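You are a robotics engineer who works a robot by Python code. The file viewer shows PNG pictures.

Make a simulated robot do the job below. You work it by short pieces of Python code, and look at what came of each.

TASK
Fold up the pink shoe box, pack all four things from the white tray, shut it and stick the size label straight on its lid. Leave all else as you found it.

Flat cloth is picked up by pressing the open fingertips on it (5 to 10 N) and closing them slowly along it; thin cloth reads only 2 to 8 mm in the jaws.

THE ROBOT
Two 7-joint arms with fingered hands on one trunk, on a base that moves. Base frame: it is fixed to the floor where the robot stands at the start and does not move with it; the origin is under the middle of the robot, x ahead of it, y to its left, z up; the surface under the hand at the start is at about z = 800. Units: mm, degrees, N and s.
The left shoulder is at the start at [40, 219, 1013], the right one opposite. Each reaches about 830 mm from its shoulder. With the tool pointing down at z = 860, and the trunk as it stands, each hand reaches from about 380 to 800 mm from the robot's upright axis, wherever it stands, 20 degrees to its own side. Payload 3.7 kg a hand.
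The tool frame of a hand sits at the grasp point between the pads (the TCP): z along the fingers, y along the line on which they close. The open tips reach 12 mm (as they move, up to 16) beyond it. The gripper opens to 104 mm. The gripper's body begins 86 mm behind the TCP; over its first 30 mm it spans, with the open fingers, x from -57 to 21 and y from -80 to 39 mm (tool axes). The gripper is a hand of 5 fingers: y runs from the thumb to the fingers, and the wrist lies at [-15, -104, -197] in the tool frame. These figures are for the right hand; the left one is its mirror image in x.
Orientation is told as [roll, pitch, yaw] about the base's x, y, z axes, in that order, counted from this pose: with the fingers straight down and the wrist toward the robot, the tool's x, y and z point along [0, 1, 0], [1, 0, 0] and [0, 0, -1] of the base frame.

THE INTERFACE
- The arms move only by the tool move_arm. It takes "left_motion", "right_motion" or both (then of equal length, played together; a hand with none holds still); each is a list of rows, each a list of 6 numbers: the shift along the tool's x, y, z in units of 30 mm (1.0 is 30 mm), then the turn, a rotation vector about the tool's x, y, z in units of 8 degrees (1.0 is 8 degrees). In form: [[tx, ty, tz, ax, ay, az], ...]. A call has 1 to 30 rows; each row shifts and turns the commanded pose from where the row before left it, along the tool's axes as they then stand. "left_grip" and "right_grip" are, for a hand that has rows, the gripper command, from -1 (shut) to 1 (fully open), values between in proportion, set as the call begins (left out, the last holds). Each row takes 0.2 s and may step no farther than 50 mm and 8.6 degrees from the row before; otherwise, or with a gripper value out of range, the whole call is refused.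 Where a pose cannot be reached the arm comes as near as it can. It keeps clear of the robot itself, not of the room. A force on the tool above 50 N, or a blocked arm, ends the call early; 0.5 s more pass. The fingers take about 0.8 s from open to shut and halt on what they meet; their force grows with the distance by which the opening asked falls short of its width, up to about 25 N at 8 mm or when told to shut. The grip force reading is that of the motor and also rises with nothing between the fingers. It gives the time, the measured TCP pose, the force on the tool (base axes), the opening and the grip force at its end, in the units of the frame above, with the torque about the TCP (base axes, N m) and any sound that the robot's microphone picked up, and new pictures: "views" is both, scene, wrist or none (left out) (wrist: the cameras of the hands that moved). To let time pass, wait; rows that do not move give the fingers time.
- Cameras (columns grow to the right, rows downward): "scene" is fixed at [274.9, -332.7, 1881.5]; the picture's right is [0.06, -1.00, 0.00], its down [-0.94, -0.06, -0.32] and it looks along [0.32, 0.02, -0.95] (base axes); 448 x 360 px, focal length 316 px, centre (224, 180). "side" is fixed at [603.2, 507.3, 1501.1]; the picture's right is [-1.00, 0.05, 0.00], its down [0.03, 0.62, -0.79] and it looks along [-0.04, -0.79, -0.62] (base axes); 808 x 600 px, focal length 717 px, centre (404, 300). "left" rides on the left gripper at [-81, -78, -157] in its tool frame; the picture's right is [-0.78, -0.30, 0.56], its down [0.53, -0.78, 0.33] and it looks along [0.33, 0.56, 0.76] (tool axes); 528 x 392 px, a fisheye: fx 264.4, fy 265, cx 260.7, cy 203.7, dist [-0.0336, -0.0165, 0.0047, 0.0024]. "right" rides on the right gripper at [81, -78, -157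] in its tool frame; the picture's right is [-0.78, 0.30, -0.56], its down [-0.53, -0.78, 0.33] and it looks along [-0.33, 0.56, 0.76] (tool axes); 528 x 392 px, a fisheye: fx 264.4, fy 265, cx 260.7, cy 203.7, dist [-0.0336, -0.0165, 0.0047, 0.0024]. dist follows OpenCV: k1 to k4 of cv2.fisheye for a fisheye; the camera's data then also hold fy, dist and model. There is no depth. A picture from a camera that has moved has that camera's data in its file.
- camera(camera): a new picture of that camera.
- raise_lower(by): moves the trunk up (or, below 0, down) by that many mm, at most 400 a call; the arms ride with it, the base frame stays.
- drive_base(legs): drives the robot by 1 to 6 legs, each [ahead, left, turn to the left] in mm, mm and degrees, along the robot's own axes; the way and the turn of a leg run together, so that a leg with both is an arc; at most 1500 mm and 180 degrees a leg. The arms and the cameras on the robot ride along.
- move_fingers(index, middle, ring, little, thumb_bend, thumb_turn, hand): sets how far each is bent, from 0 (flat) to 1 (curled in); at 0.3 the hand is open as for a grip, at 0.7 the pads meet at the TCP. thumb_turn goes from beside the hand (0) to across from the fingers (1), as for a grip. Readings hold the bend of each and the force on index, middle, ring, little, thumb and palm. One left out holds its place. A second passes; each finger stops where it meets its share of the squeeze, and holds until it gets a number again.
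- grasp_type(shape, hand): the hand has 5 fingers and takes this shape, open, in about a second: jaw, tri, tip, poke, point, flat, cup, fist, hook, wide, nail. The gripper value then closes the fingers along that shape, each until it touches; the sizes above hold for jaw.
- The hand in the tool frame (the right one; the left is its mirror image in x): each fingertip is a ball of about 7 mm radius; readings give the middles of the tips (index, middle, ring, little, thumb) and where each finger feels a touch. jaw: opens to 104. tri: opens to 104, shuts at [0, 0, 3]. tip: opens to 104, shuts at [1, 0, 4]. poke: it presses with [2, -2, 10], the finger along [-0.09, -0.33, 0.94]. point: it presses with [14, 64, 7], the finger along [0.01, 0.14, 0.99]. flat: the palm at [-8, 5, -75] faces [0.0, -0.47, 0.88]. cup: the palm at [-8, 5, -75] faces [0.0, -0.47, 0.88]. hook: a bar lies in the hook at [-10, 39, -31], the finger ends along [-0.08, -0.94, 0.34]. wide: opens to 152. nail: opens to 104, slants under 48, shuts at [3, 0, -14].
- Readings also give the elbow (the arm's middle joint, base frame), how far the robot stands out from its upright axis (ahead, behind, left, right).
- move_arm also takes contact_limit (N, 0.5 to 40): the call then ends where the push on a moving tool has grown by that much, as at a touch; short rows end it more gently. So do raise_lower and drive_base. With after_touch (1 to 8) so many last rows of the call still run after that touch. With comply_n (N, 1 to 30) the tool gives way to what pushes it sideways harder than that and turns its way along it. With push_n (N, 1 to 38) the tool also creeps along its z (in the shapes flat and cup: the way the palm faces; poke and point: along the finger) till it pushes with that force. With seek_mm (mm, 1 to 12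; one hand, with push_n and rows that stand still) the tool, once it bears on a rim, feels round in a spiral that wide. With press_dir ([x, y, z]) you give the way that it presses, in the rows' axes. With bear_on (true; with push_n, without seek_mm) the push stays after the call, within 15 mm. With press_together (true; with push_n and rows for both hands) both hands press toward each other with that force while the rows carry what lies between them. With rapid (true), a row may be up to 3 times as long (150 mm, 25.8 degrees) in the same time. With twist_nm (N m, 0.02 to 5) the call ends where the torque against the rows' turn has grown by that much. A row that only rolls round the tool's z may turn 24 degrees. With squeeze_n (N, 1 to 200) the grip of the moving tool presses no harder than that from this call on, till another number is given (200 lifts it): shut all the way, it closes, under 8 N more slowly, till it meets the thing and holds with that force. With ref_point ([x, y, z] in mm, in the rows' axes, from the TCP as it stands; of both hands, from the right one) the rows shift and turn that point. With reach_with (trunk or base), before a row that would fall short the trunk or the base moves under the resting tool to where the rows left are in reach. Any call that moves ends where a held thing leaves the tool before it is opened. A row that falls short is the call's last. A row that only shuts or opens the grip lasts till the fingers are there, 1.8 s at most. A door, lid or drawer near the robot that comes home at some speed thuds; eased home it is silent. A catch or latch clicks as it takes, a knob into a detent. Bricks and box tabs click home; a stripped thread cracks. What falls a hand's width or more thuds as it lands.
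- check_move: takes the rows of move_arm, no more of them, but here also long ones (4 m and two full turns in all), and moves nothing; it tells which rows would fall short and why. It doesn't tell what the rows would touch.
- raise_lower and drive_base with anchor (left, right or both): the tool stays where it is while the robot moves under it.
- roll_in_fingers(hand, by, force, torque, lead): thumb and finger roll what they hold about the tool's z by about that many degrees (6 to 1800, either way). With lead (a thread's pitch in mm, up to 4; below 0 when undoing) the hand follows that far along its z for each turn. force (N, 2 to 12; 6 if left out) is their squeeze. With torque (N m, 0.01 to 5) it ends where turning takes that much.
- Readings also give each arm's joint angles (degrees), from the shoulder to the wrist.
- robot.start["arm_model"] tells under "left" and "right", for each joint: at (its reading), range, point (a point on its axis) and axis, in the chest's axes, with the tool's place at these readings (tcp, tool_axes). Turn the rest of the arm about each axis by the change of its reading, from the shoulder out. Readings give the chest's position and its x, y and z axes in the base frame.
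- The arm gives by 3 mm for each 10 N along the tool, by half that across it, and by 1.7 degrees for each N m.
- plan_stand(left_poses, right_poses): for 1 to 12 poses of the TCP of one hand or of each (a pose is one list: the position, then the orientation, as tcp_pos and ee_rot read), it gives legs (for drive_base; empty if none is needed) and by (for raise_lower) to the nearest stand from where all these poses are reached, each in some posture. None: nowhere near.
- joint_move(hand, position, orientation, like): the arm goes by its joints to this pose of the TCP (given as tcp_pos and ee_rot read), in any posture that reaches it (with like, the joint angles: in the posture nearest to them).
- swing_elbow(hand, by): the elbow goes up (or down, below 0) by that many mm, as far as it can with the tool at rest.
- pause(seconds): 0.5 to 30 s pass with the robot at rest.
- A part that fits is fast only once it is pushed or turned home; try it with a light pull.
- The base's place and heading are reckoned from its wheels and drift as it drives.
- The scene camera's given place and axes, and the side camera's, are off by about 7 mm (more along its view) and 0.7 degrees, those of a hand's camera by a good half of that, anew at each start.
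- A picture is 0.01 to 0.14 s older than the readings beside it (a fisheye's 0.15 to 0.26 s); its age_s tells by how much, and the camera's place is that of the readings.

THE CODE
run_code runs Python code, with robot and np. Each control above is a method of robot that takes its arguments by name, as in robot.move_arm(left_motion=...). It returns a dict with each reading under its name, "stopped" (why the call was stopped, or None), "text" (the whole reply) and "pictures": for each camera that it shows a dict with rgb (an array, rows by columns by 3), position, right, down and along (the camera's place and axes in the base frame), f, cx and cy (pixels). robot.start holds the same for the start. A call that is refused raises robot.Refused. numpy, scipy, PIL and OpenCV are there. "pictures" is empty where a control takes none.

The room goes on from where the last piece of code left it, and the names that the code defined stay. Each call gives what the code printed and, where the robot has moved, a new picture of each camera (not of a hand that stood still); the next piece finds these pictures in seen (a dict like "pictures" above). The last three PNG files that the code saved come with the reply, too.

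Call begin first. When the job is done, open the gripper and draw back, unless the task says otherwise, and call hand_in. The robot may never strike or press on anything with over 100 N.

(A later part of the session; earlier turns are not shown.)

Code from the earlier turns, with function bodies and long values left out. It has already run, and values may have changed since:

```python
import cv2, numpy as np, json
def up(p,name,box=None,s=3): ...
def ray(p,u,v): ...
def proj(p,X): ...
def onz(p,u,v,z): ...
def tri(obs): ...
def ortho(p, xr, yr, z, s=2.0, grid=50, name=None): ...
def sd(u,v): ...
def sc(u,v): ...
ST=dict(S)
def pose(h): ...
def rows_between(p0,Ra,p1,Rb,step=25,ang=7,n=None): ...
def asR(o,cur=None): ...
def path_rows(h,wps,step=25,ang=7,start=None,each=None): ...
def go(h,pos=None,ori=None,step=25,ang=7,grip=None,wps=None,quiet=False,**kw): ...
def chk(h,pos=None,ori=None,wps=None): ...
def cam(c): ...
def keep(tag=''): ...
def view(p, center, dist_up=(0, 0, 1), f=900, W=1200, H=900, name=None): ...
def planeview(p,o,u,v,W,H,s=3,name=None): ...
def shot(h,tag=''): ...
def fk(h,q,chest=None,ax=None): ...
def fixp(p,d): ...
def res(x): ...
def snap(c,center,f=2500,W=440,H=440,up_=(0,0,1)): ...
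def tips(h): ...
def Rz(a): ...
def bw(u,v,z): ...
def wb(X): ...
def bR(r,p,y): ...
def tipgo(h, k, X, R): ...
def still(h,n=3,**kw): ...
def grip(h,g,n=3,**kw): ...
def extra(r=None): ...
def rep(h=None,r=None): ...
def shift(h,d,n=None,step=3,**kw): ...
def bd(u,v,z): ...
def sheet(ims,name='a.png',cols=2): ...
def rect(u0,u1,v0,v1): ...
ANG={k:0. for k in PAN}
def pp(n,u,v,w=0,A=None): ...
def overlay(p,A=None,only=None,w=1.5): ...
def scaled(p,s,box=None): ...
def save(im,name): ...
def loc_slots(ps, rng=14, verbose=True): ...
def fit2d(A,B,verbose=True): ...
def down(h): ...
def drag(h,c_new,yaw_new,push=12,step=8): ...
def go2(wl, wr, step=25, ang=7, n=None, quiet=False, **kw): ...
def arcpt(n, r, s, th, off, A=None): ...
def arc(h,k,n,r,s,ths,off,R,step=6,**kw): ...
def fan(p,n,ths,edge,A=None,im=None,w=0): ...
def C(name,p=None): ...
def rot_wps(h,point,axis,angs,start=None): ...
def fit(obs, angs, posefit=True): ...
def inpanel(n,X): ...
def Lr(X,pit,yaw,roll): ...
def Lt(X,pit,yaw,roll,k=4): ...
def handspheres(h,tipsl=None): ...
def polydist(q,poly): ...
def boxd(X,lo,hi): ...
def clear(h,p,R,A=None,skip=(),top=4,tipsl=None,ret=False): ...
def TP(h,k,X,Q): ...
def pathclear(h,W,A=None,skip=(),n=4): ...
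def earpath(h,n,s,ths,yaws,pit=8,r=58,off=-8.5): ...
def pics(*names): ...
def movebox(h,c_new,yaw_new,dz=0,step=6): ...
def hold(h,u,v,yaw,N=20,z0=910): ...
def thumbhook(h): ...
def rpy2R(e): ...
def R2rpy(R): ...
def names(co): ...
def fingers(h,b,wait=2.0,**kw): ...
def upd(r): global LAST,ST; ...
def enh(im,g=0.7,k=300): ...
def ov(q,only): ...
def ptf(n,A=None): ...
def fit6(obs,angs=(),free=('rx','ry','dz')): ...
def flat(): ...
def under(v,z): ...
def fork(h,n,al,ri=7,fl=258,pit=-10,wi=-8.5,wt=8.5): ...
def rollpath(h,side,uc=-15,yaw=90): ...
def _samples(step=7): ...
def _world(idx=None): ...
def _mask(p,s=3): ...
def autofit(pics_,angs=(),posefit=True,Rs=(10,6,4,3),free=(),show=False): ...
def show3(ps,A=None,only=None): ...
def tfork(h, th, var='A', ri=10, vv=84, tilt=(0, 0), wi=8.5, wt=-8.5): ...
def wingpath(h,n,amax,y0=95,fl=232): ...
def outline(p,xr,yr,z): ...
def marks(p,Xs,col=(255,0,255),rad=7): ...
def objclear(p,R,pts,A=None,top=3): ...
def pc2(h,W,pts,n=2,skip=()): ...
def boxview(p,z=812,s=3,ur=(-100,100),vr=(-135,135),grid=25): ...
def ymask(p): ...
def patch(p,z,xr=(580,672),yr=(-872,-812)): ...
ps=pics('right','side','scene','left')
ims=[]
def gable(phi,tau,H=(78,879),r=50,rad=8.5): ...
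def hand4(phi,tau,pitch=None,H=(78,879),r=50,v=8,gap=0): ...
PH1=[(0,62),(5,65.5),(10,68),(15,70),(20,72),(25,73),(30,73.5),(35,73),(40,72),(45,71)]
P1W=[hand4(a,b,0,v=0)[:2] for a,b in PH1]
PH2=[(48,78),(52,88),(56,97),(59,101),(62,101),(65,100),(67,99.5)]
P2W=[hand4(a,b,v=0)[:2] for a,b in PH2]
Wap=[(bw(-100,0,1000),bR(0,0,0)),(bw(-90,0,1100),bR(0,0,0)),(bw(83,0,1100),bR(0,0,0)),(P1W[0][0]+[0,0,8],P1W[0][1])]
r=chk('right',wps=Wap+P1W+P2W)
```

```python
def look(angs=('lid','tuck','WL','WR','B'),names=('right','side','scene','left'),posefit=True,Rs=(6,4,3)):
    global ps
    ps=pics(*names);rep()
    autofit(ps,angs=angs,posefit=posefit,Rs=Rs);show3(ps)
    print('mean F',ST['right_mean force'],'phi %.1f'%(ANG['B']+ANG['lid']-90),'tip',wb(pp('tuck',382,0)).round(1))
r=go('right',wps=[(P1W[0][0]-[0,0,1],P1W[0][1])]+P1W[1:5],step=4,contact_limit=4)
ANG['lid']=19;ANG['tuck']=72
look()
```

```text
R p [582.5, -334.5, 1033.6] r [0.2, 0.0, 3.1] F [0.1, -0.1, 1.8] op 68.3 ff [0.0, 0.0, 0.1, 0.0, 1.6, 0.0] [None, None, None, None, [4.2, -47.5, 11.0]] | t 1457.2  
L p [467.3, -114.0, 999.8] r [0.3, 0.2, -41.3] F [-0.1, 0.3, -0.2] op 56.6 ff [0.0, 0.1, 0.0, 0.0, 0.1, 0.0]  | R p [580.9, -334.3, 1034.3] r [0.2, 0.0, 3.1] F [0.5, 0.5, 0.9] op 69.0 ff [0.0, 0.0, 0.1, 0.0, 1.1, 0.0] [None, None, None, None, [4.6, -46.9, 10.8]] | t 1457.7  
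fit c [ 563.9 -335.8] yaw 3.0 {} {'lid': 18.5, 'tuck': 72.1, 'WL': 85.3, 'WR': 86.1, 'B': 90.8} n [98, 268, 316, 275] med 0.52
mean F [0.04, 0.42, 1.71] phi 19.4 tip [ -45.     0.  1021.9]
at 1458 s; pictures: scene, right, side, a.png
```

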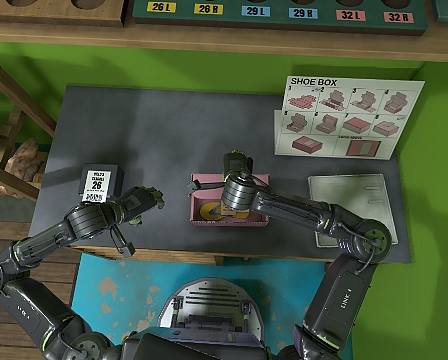

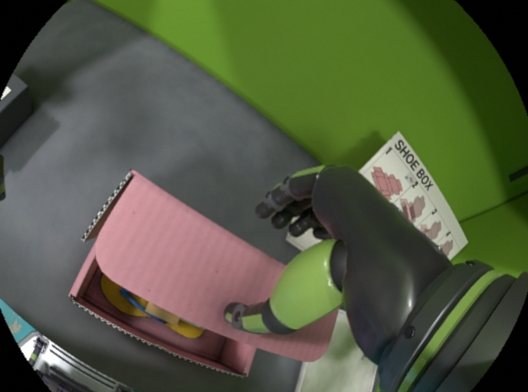

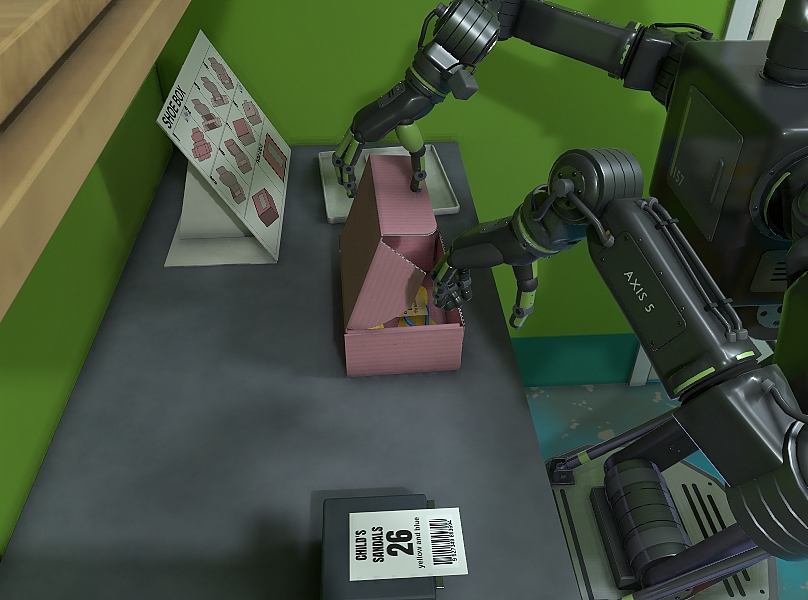

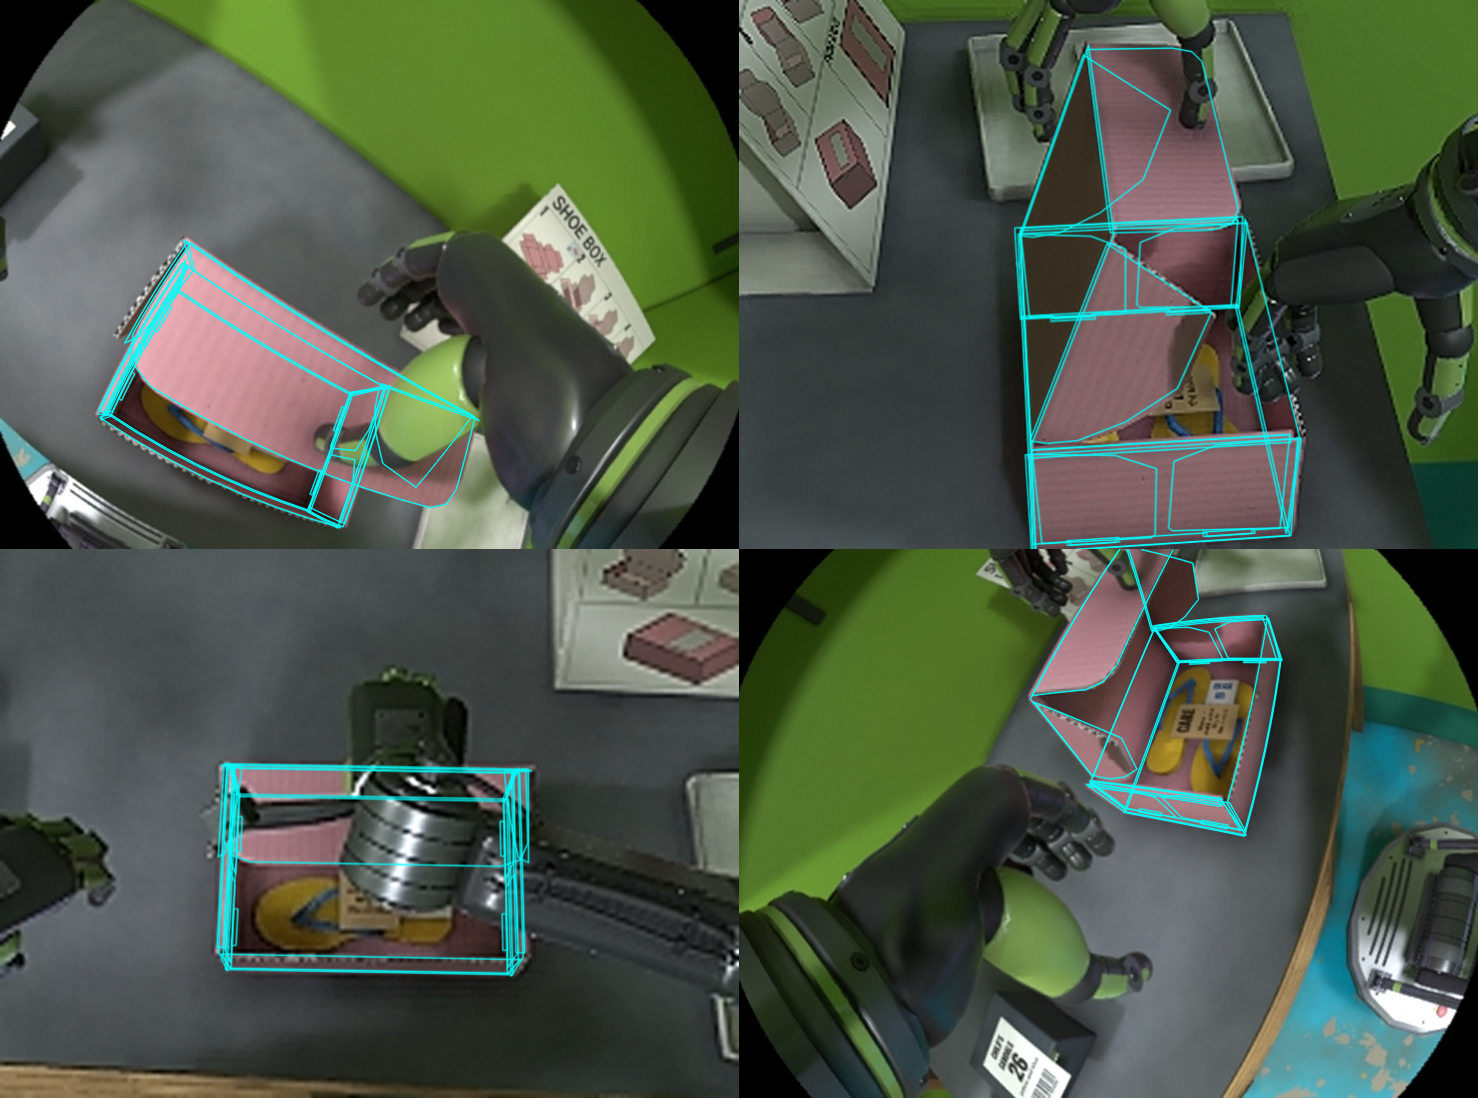

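```python
r=go('right',wps=P1W[5:7]+[hand4(33,73.3,0,v=0)[:2]],step=3,contact_limit=3)
ANG['lid']=31.5;ANG['tuck']=73
look(angs=('lid','tuck','B'))
def zoom(p,X,w=40,s=8,A=None,ov=False):
    c_=proj(p,X)[0];H_,W_=p['rgb'].shape[:2];x0,y0=int(np.clip(c_[0]-w,0,W_-2*w)),int(np.clip(c_[1]-w,0,H_-2*w))
    q=scaled(p,s,(x0,y0,x0+2*w,y0+2*w));return overlay(q,A) if ov else enh(q['rgb'])
sheet([zoom(ps[1],bw(45,115,890),40,6),zoom(ps[3],bw(45,115,890),40,6),zoom(ps[3],bw(45,-115,890),40,6)],'b.png',cols=3)
```

```text
R p [555.4, -336.8, 1010.5] r [0.2, 0.1, 3.1] F [0.6, 1.9, 2.0] op 72.4 ff [0.5, 0.9, 0.0, 0.0, 1.9, 0.0] [[6.3, 36.4, 6.0], [-11.7, 37.3, 5.5], None, None, [0.1, -41.3, 7.8]] | t 1461.3 STOP stopped in row 15 (right hand): the force on the tool changed by as much as was asked; the 
L p [467.4, -113.9, 999.7] r [0.3, 0.2, -41.3] F [-0.5, -0.5, -0.9] op 56.6 ff [0.0, 0.0, 0.0, 0.0, 0.0, 0.1]  | R p [555.8, -336.8, 1010.3] r [0.2, 0.1, 3.1] F [1.2, 0.0, 1.5] op 70.6 ff [1.3, 0.6, 1.6, 0.0, 2.1, 0.0] [[6.2, 36.1, 5.7], [-11.0, 37.3, 6.0], [-28.4, 35.7, 2.9], None, [0.0, -41.2, 8.7]] | t 1461.8  
fit c [ 563.9 -336. ] yaw 3.1 {} {'lid': 26.4, 'tuck': 79.7, 'B': 91.1} n [31, 223, 240, 173] med 0.53
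mean F [0.87, 0.45, 2.19] phi 27.4 tip [-62.  -0. 994.]
at 1462 s; pictures: scene, right, side, a.png, b.png
```

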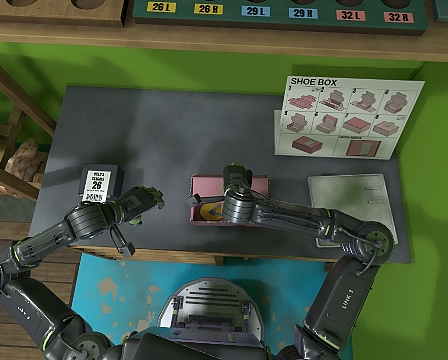

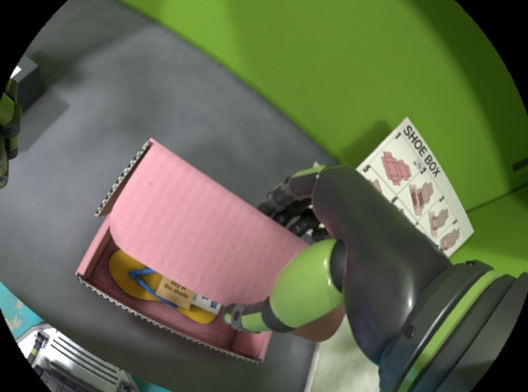

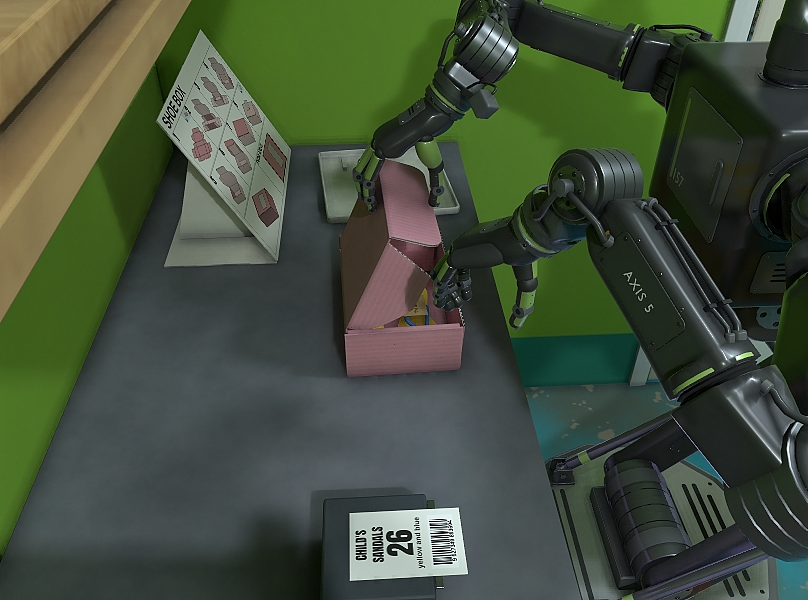

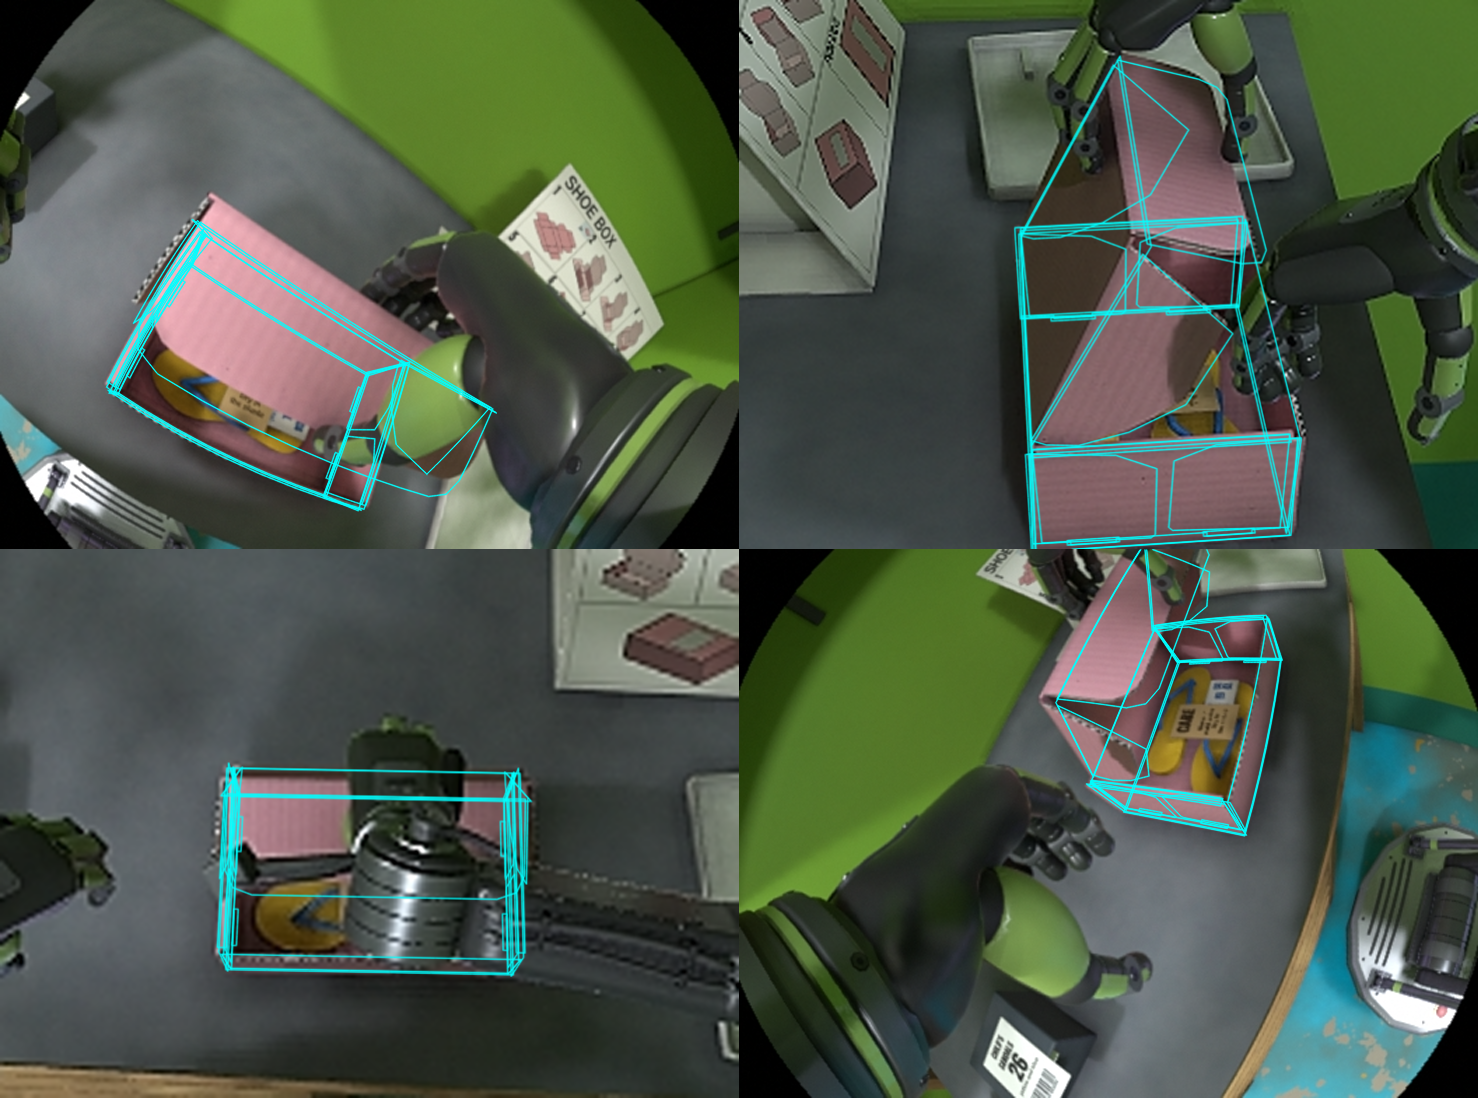

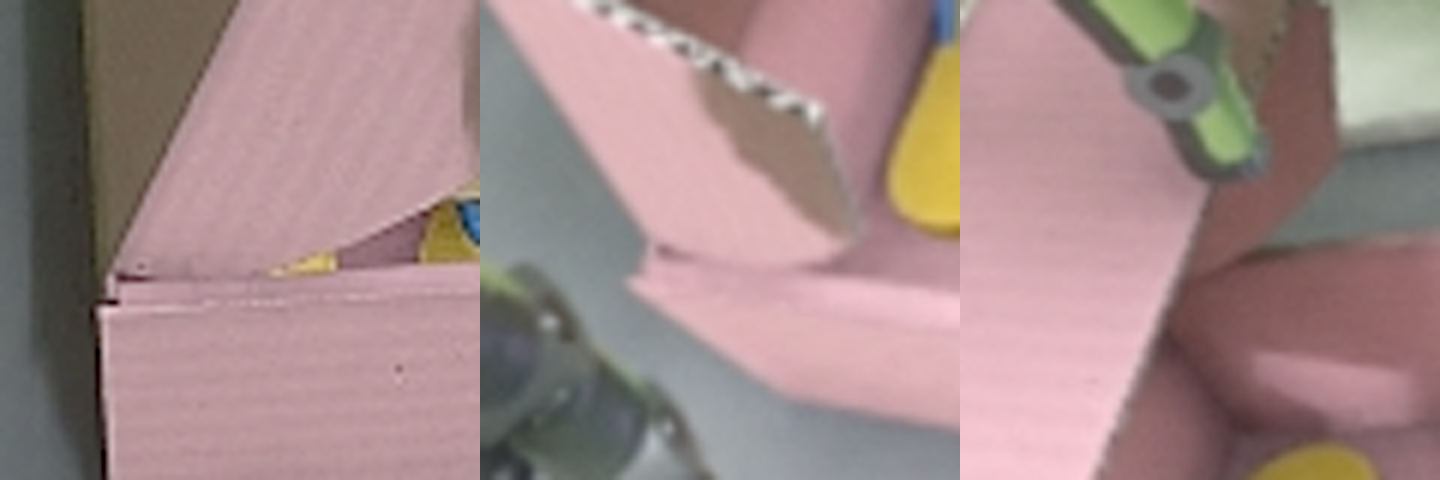

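```python
ANG['lid']=23;ANG['tuck']=82;ANG['WL']=81;ANG['WR']=85
autofit(ps,angs=('lid','tuck','B','WL','WR'),Rs=(8,5,4,3));show3(ps)
sheet([zoom(ps[0],pp('WL',250,170),50,6,ov=True),zoom(ps[2],pp('WL',250,170),25,12,ov=True),zoom(ps[2],pp('WR',250,-170),25,12,ov=True),zoom(ps[0],pp('WL',250,170),50,6),zoom(ps[2],pp('WL',250,170),25,12),zoom(ps[2],pp('WR',250,-170),25,12)],'b.png',cols=3)
```

```text
fit c [ 564.  -335.9] yaw 3.2 {} {'lid': 20.0, 'tuck': 85.4, 'B': 91.9, 'WL': 88.1, 'WR': 87.4} n [67, 197, 251, 286] med 0.51
at 1462 s; pictures: a.png, b.png
```

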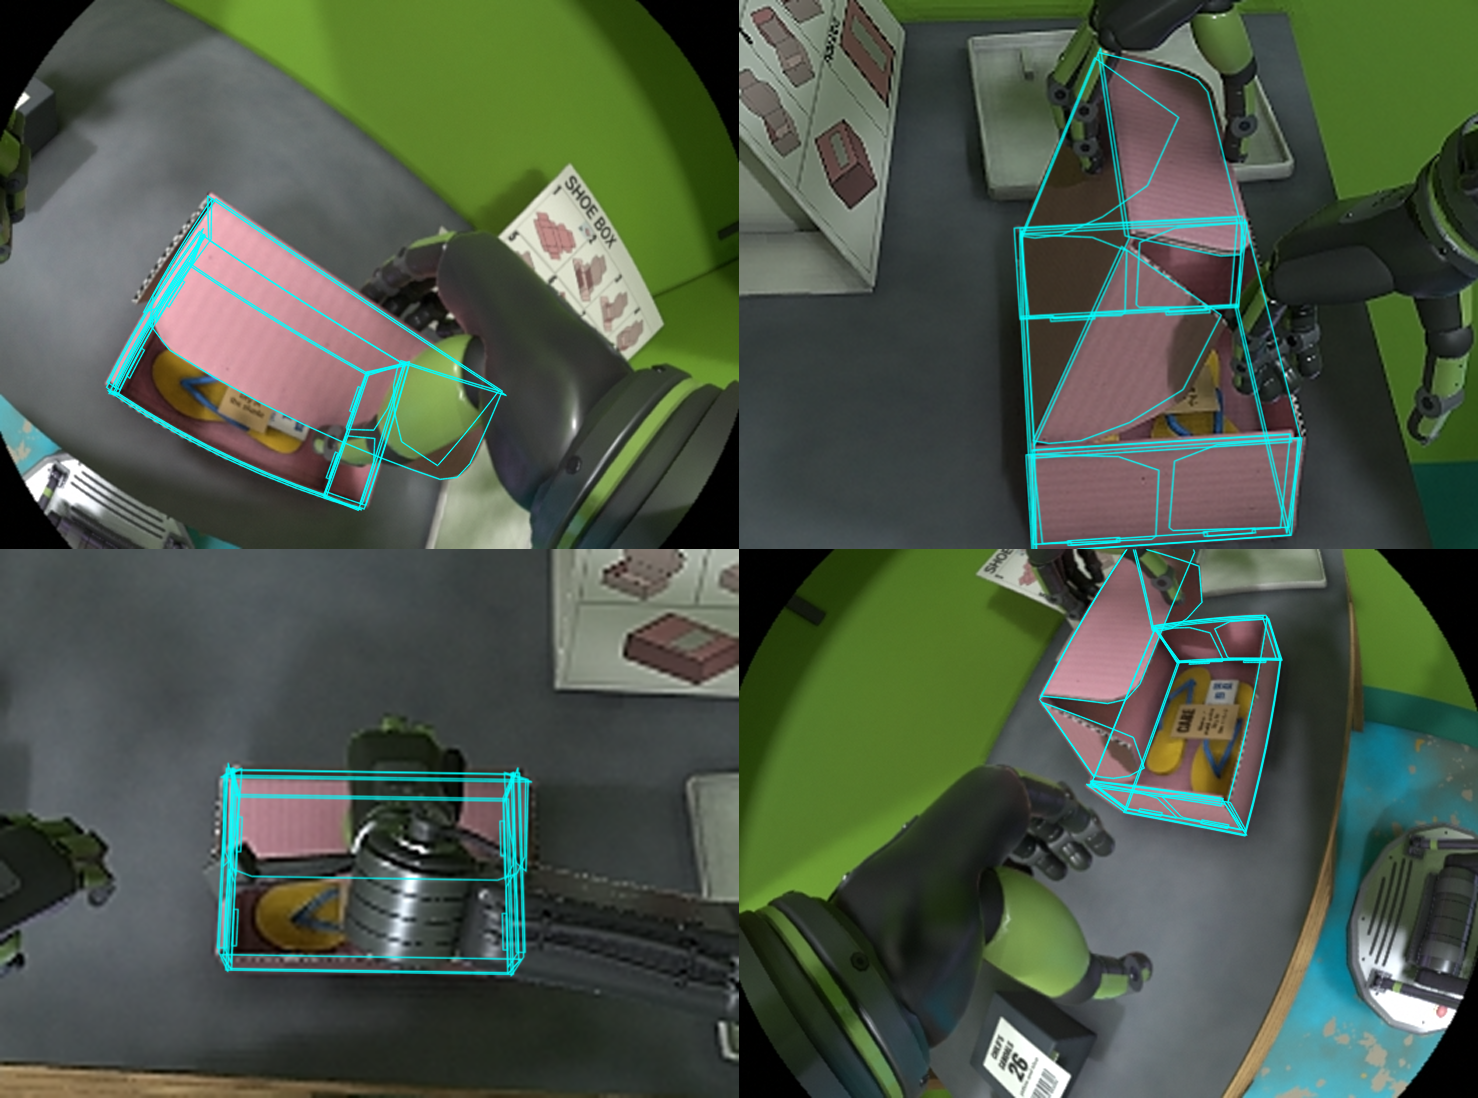

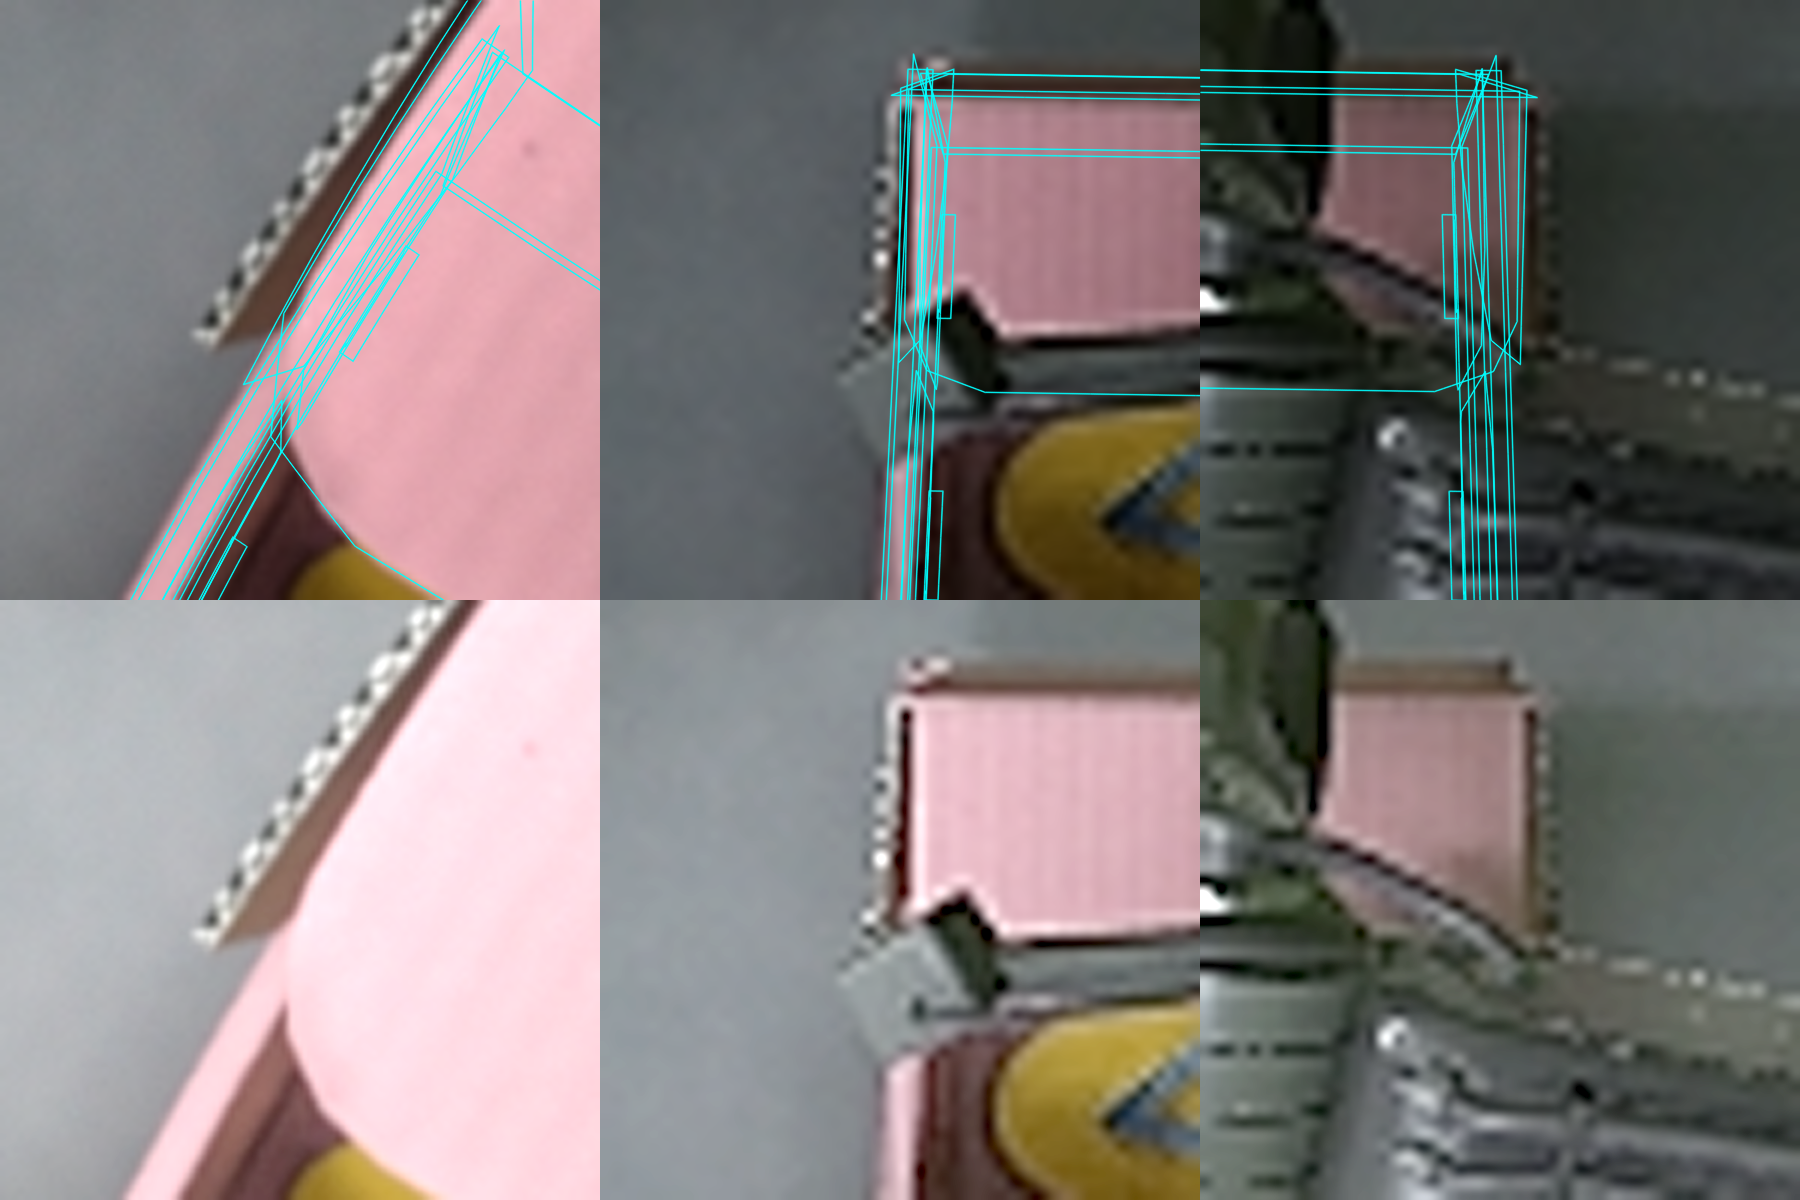

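```python
r=go('right',wps=P1W[5:1:-1]+[(P1W[2][0]+[8,0,22],P1W[0][1]),(bw(60,0,1105),bR(0,0,0)),(bw(-95,0,1105),bR(0,0,0)),(bw(-110,-170,1040),bR(0,0,20))],step=6)
ANG.update(lid=0,tuck=62,WL=81,WR=84)
look(angs=('lid','tuck','B'),Rs=(10,6,4,3))
def wingmarks(p,n,angs=(75,80,85,90,95),w=30,s=9):
    sg=1 if n=='WL' else -1
    c_=proj(p,pp(n,265,sg*180.5))[0];H_,W_=p['rgb'].shape[:2];x0,y0=int(np.clip(c_[0]-w,0,W_-2*w)),int(np.clip(c_[1]-w,0,H_-2*w))
    q=scaled(p,s,(x0,y0,x0+2*w,y0+2*w));im=enh(q['rgb'],0.85,270).copy()
    for a,col in zip(angs,((255,0,0),(255,255,0),(0,255,0),(0,255,255),(0,0,255))):
        A=dict(ANG);A[n]=a
        L=np.array([pp(n,279+24*t,sg*(180.5-69*t),0,A) for t in np.linspace(0,1,8)]+[pp(n,279-56*t,sg*180.5,0,A) for t in np.linspace(0,1,6)])
        for t in proj(q,L): cv2.circle(im,(int(t[0]),int(t[1])),2,col,-1)
    return im
sheet([wingmarks(ps[3],'WL'),wingmarks(ps[0],'WR'),wingmarks(ps[0],'WL'),wingmarks(ps[2],'WL',w=15,s=18),wingmarks(ps[2],'WR',w=15,s=18),wingmarks(ps[3],'WR')],'b.png',cols=3)
```

```text
R p [570.7, -334.3, 1023.9] r [0.0, 0.3, 3.0] F [0.4, -0.4, 1.4] op 69.4 ff [0.1, 0.0, 0.0, 0.0, 1.3, 0.0] [None, None, None, None, [-0.8, -42.6, 8.4]] | t 1463.5 STOP stopped in row 6 (right hand): the held thing left the tool; the commanded pose is now the 
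L p [467.2, -114.1, 999.8] r [0.4, 0.2, -41.3] F [0.3, -0.1, 0.5] op 56.6 ff [0.0, 0.1, 0.0, 0.1, 0.0, 0.0]  | R p [570.8, -334.4, 1023.9] r [0.0, 0.3, 3.0] F [-0.2, -0.2, 1.2] op 70.3 ff [0.0, 0.0, 0.1, 0.1, 1.7, 0.0] [None, None, None, None, [0.2, -42.7, 9.0]] | t 1464.0  
fit c [ 563.6 -335.8] yaw 3.1 {} {'lid': 17.5, 'tuck': 13.4, 'B': 90.7} n [94, 215, 258, 235] med 0.47
mean F [-0.52, -0.92, 1.01] phi 18.3 tip [  -8.   -0. 1086.]
at 1464 s; pictures: scene, right, side, a.png, b.png
```

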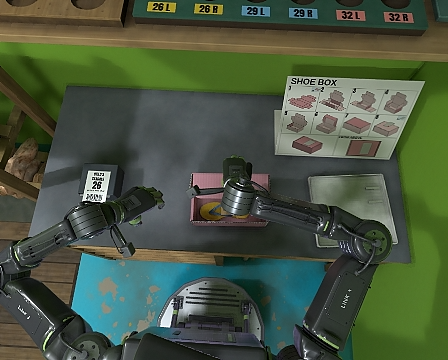

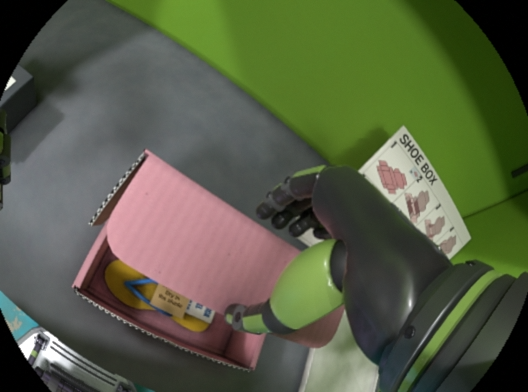

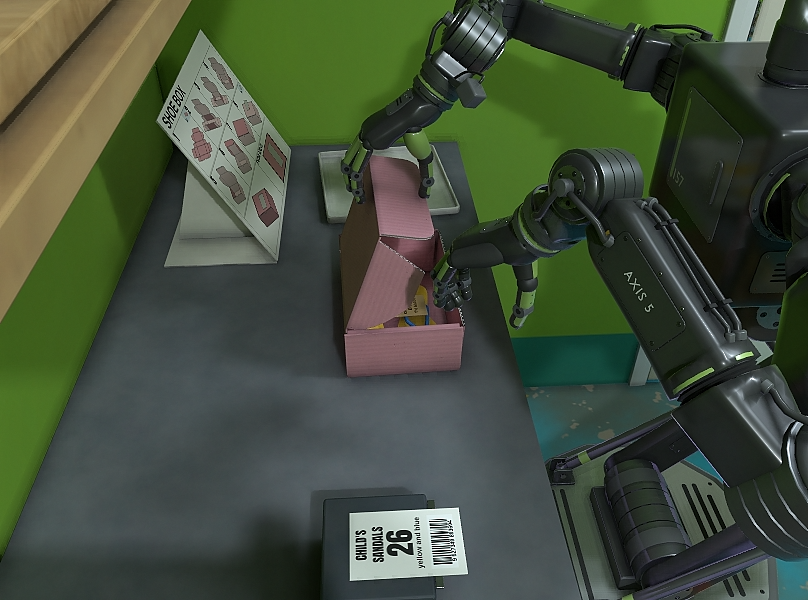

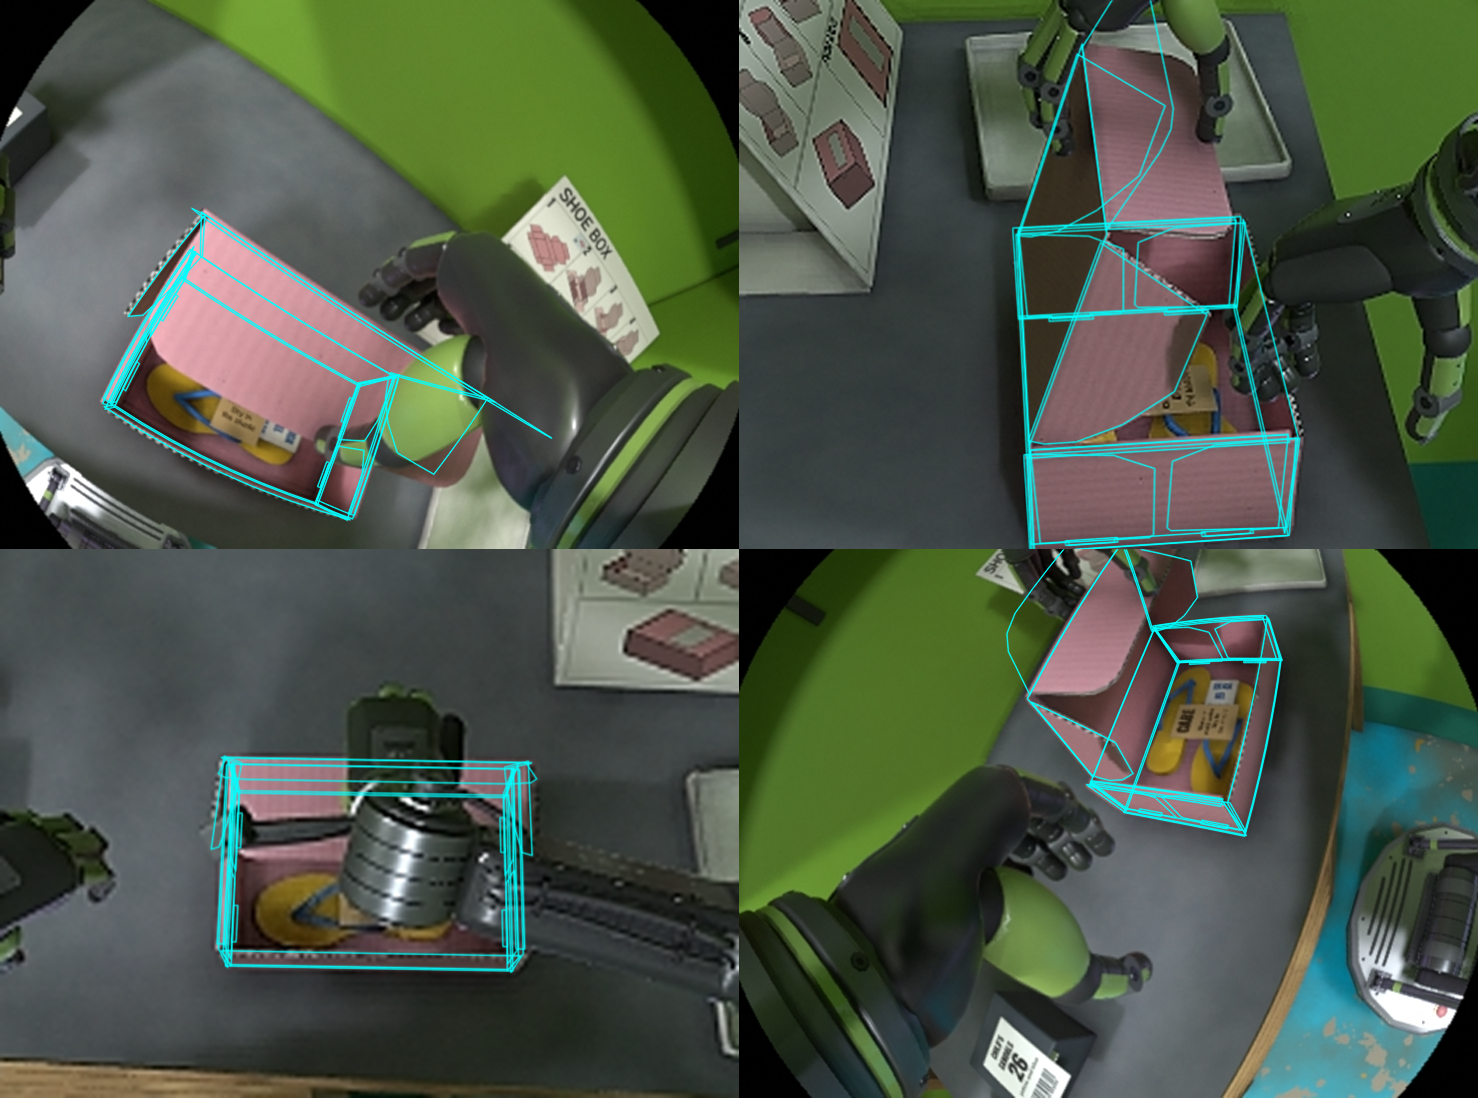

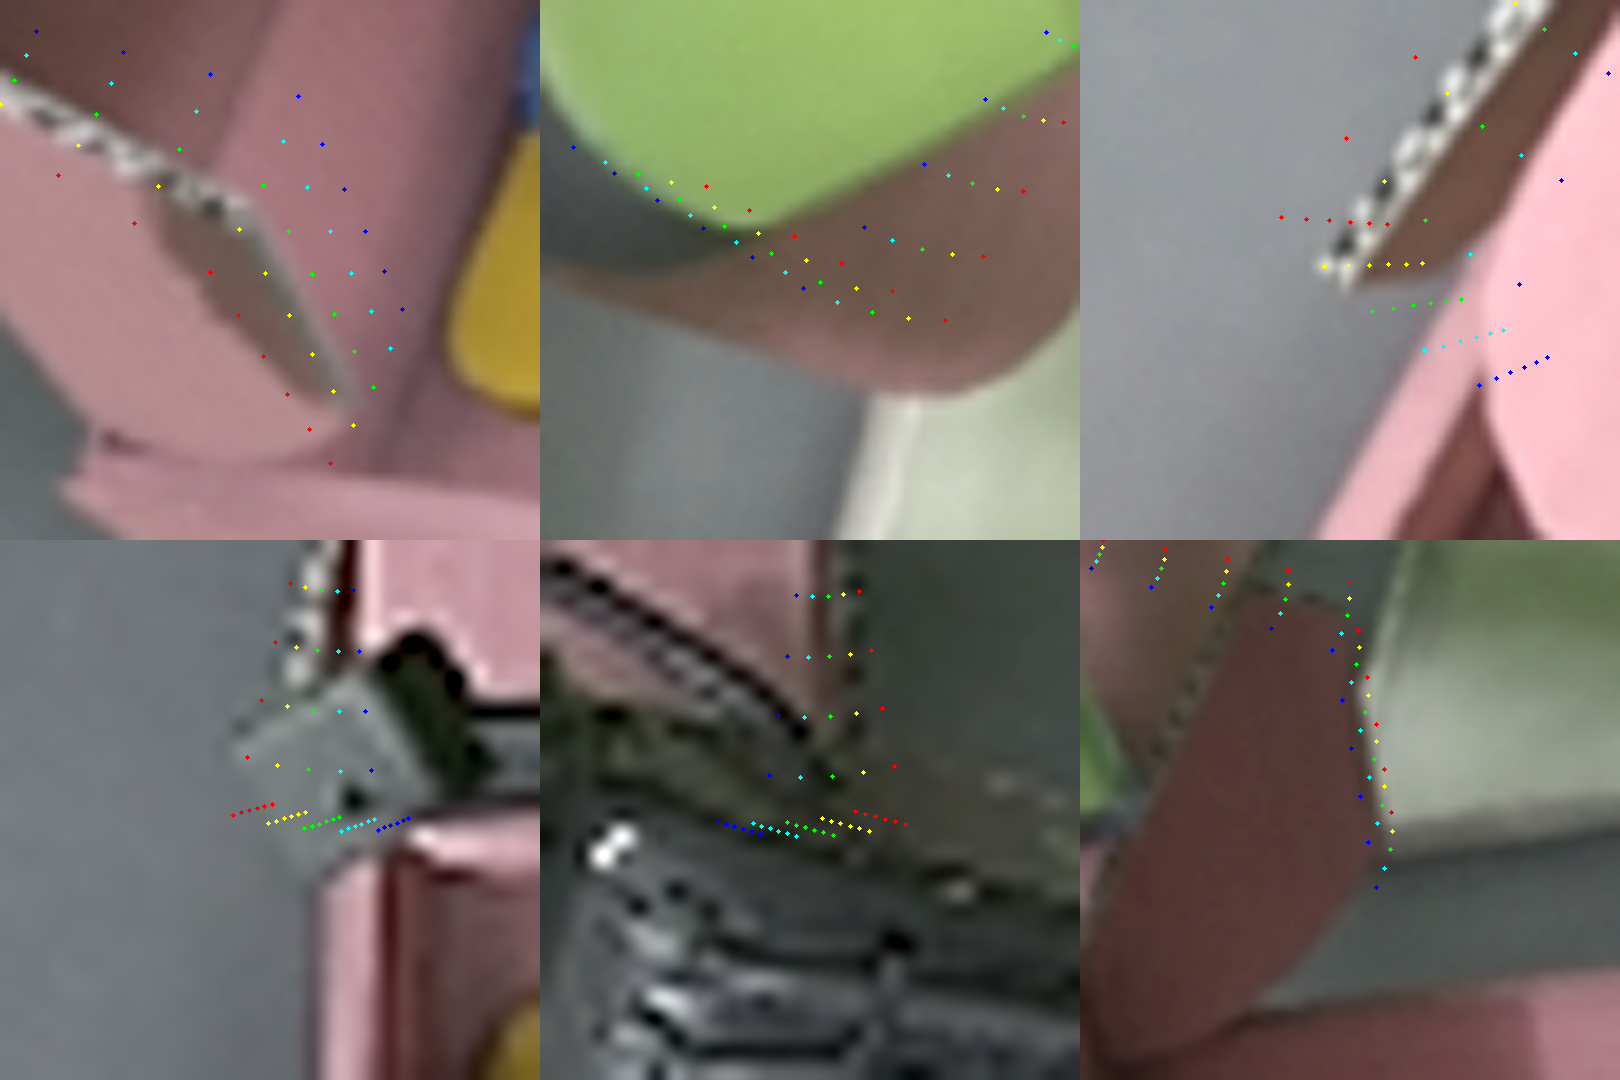

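```python
r=go('right',wps=[(bw(20,0,1036),bR(0,0,0)),(bw(38,0,1052),bR(0,0,0)),(bw(58,0,1070),bR(0,0,0)),(bw(62,0,1105),bR(0,0,0))],step=5)
if not r['stopped']: r=go('right',wps=[(bw(-95,0,1105),bR(0,0,0)),(bw(-110,-170,1040),bR(0,0,20))],step=25)
ANG.update(lid=0,tuck=62,WL=81.5,WR=83.5,B=90.8)
look(angs=('lid','tuck','B'),Rs=(10,6,4,3))
sheet([wingmarks(ps[3],'WL'),wingmarks(ps[0],'WR'),wingmarks(ps[0],'WL'),wingmarks(ps[2],'WL',w=15,s=18),wingmarks(ps[2],'WR',w=15,s=18),wingmarks(ps[3],'WR')],'b.png',cols=3)
```

```text
R p [625.5, -332.4, 1105.1] r [-0.1, 0.0, 3.0] F [0.1, 0.0, -0.8] op 69.8 ff [0.1, 0.0, 0.0, 0.0, 0.1, 0.0]  | t 1469.0  
R p [463.3, -514.5, 1039.5] r [0.2, -0.2, 23.1] F [0.4, -1.0, -0.5] op 69.8 ff [0.0, 0.0, 0.0, 0.1, 0.0, 0.0]  | t 1472.4  
L p [465.6, -114.9, 1000.4] r [0.4, 0.3, -41.3] F [0.6, 0.2, 0.3] op 56.6 ff [0.0, 0.0, 0.0, 0.1, 0.1, 0.0]  | R p [463.4, -514.8, 1039.5] r [0.3, -0.2, 23.1] F [-0.1, -0.4, -1.0] op 69.8 ff [0.0, 0.0, 0.0, 0.0, 0.0, 0.0]  | t 1472.9  
fit c [ 563.6 -335.8] yaw 3.1 {} {'lid': 7.2, 'tuck': 60.0, 'B': 91.1} n [251, 261, 334, 278] med 0.50
mean F [-0.17, -0.13, -0.1] phi 8.3 tip [ -11.6    0.  1057.4]
at 1473 s; pictures: scene, right, side, a.png, b.png
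```

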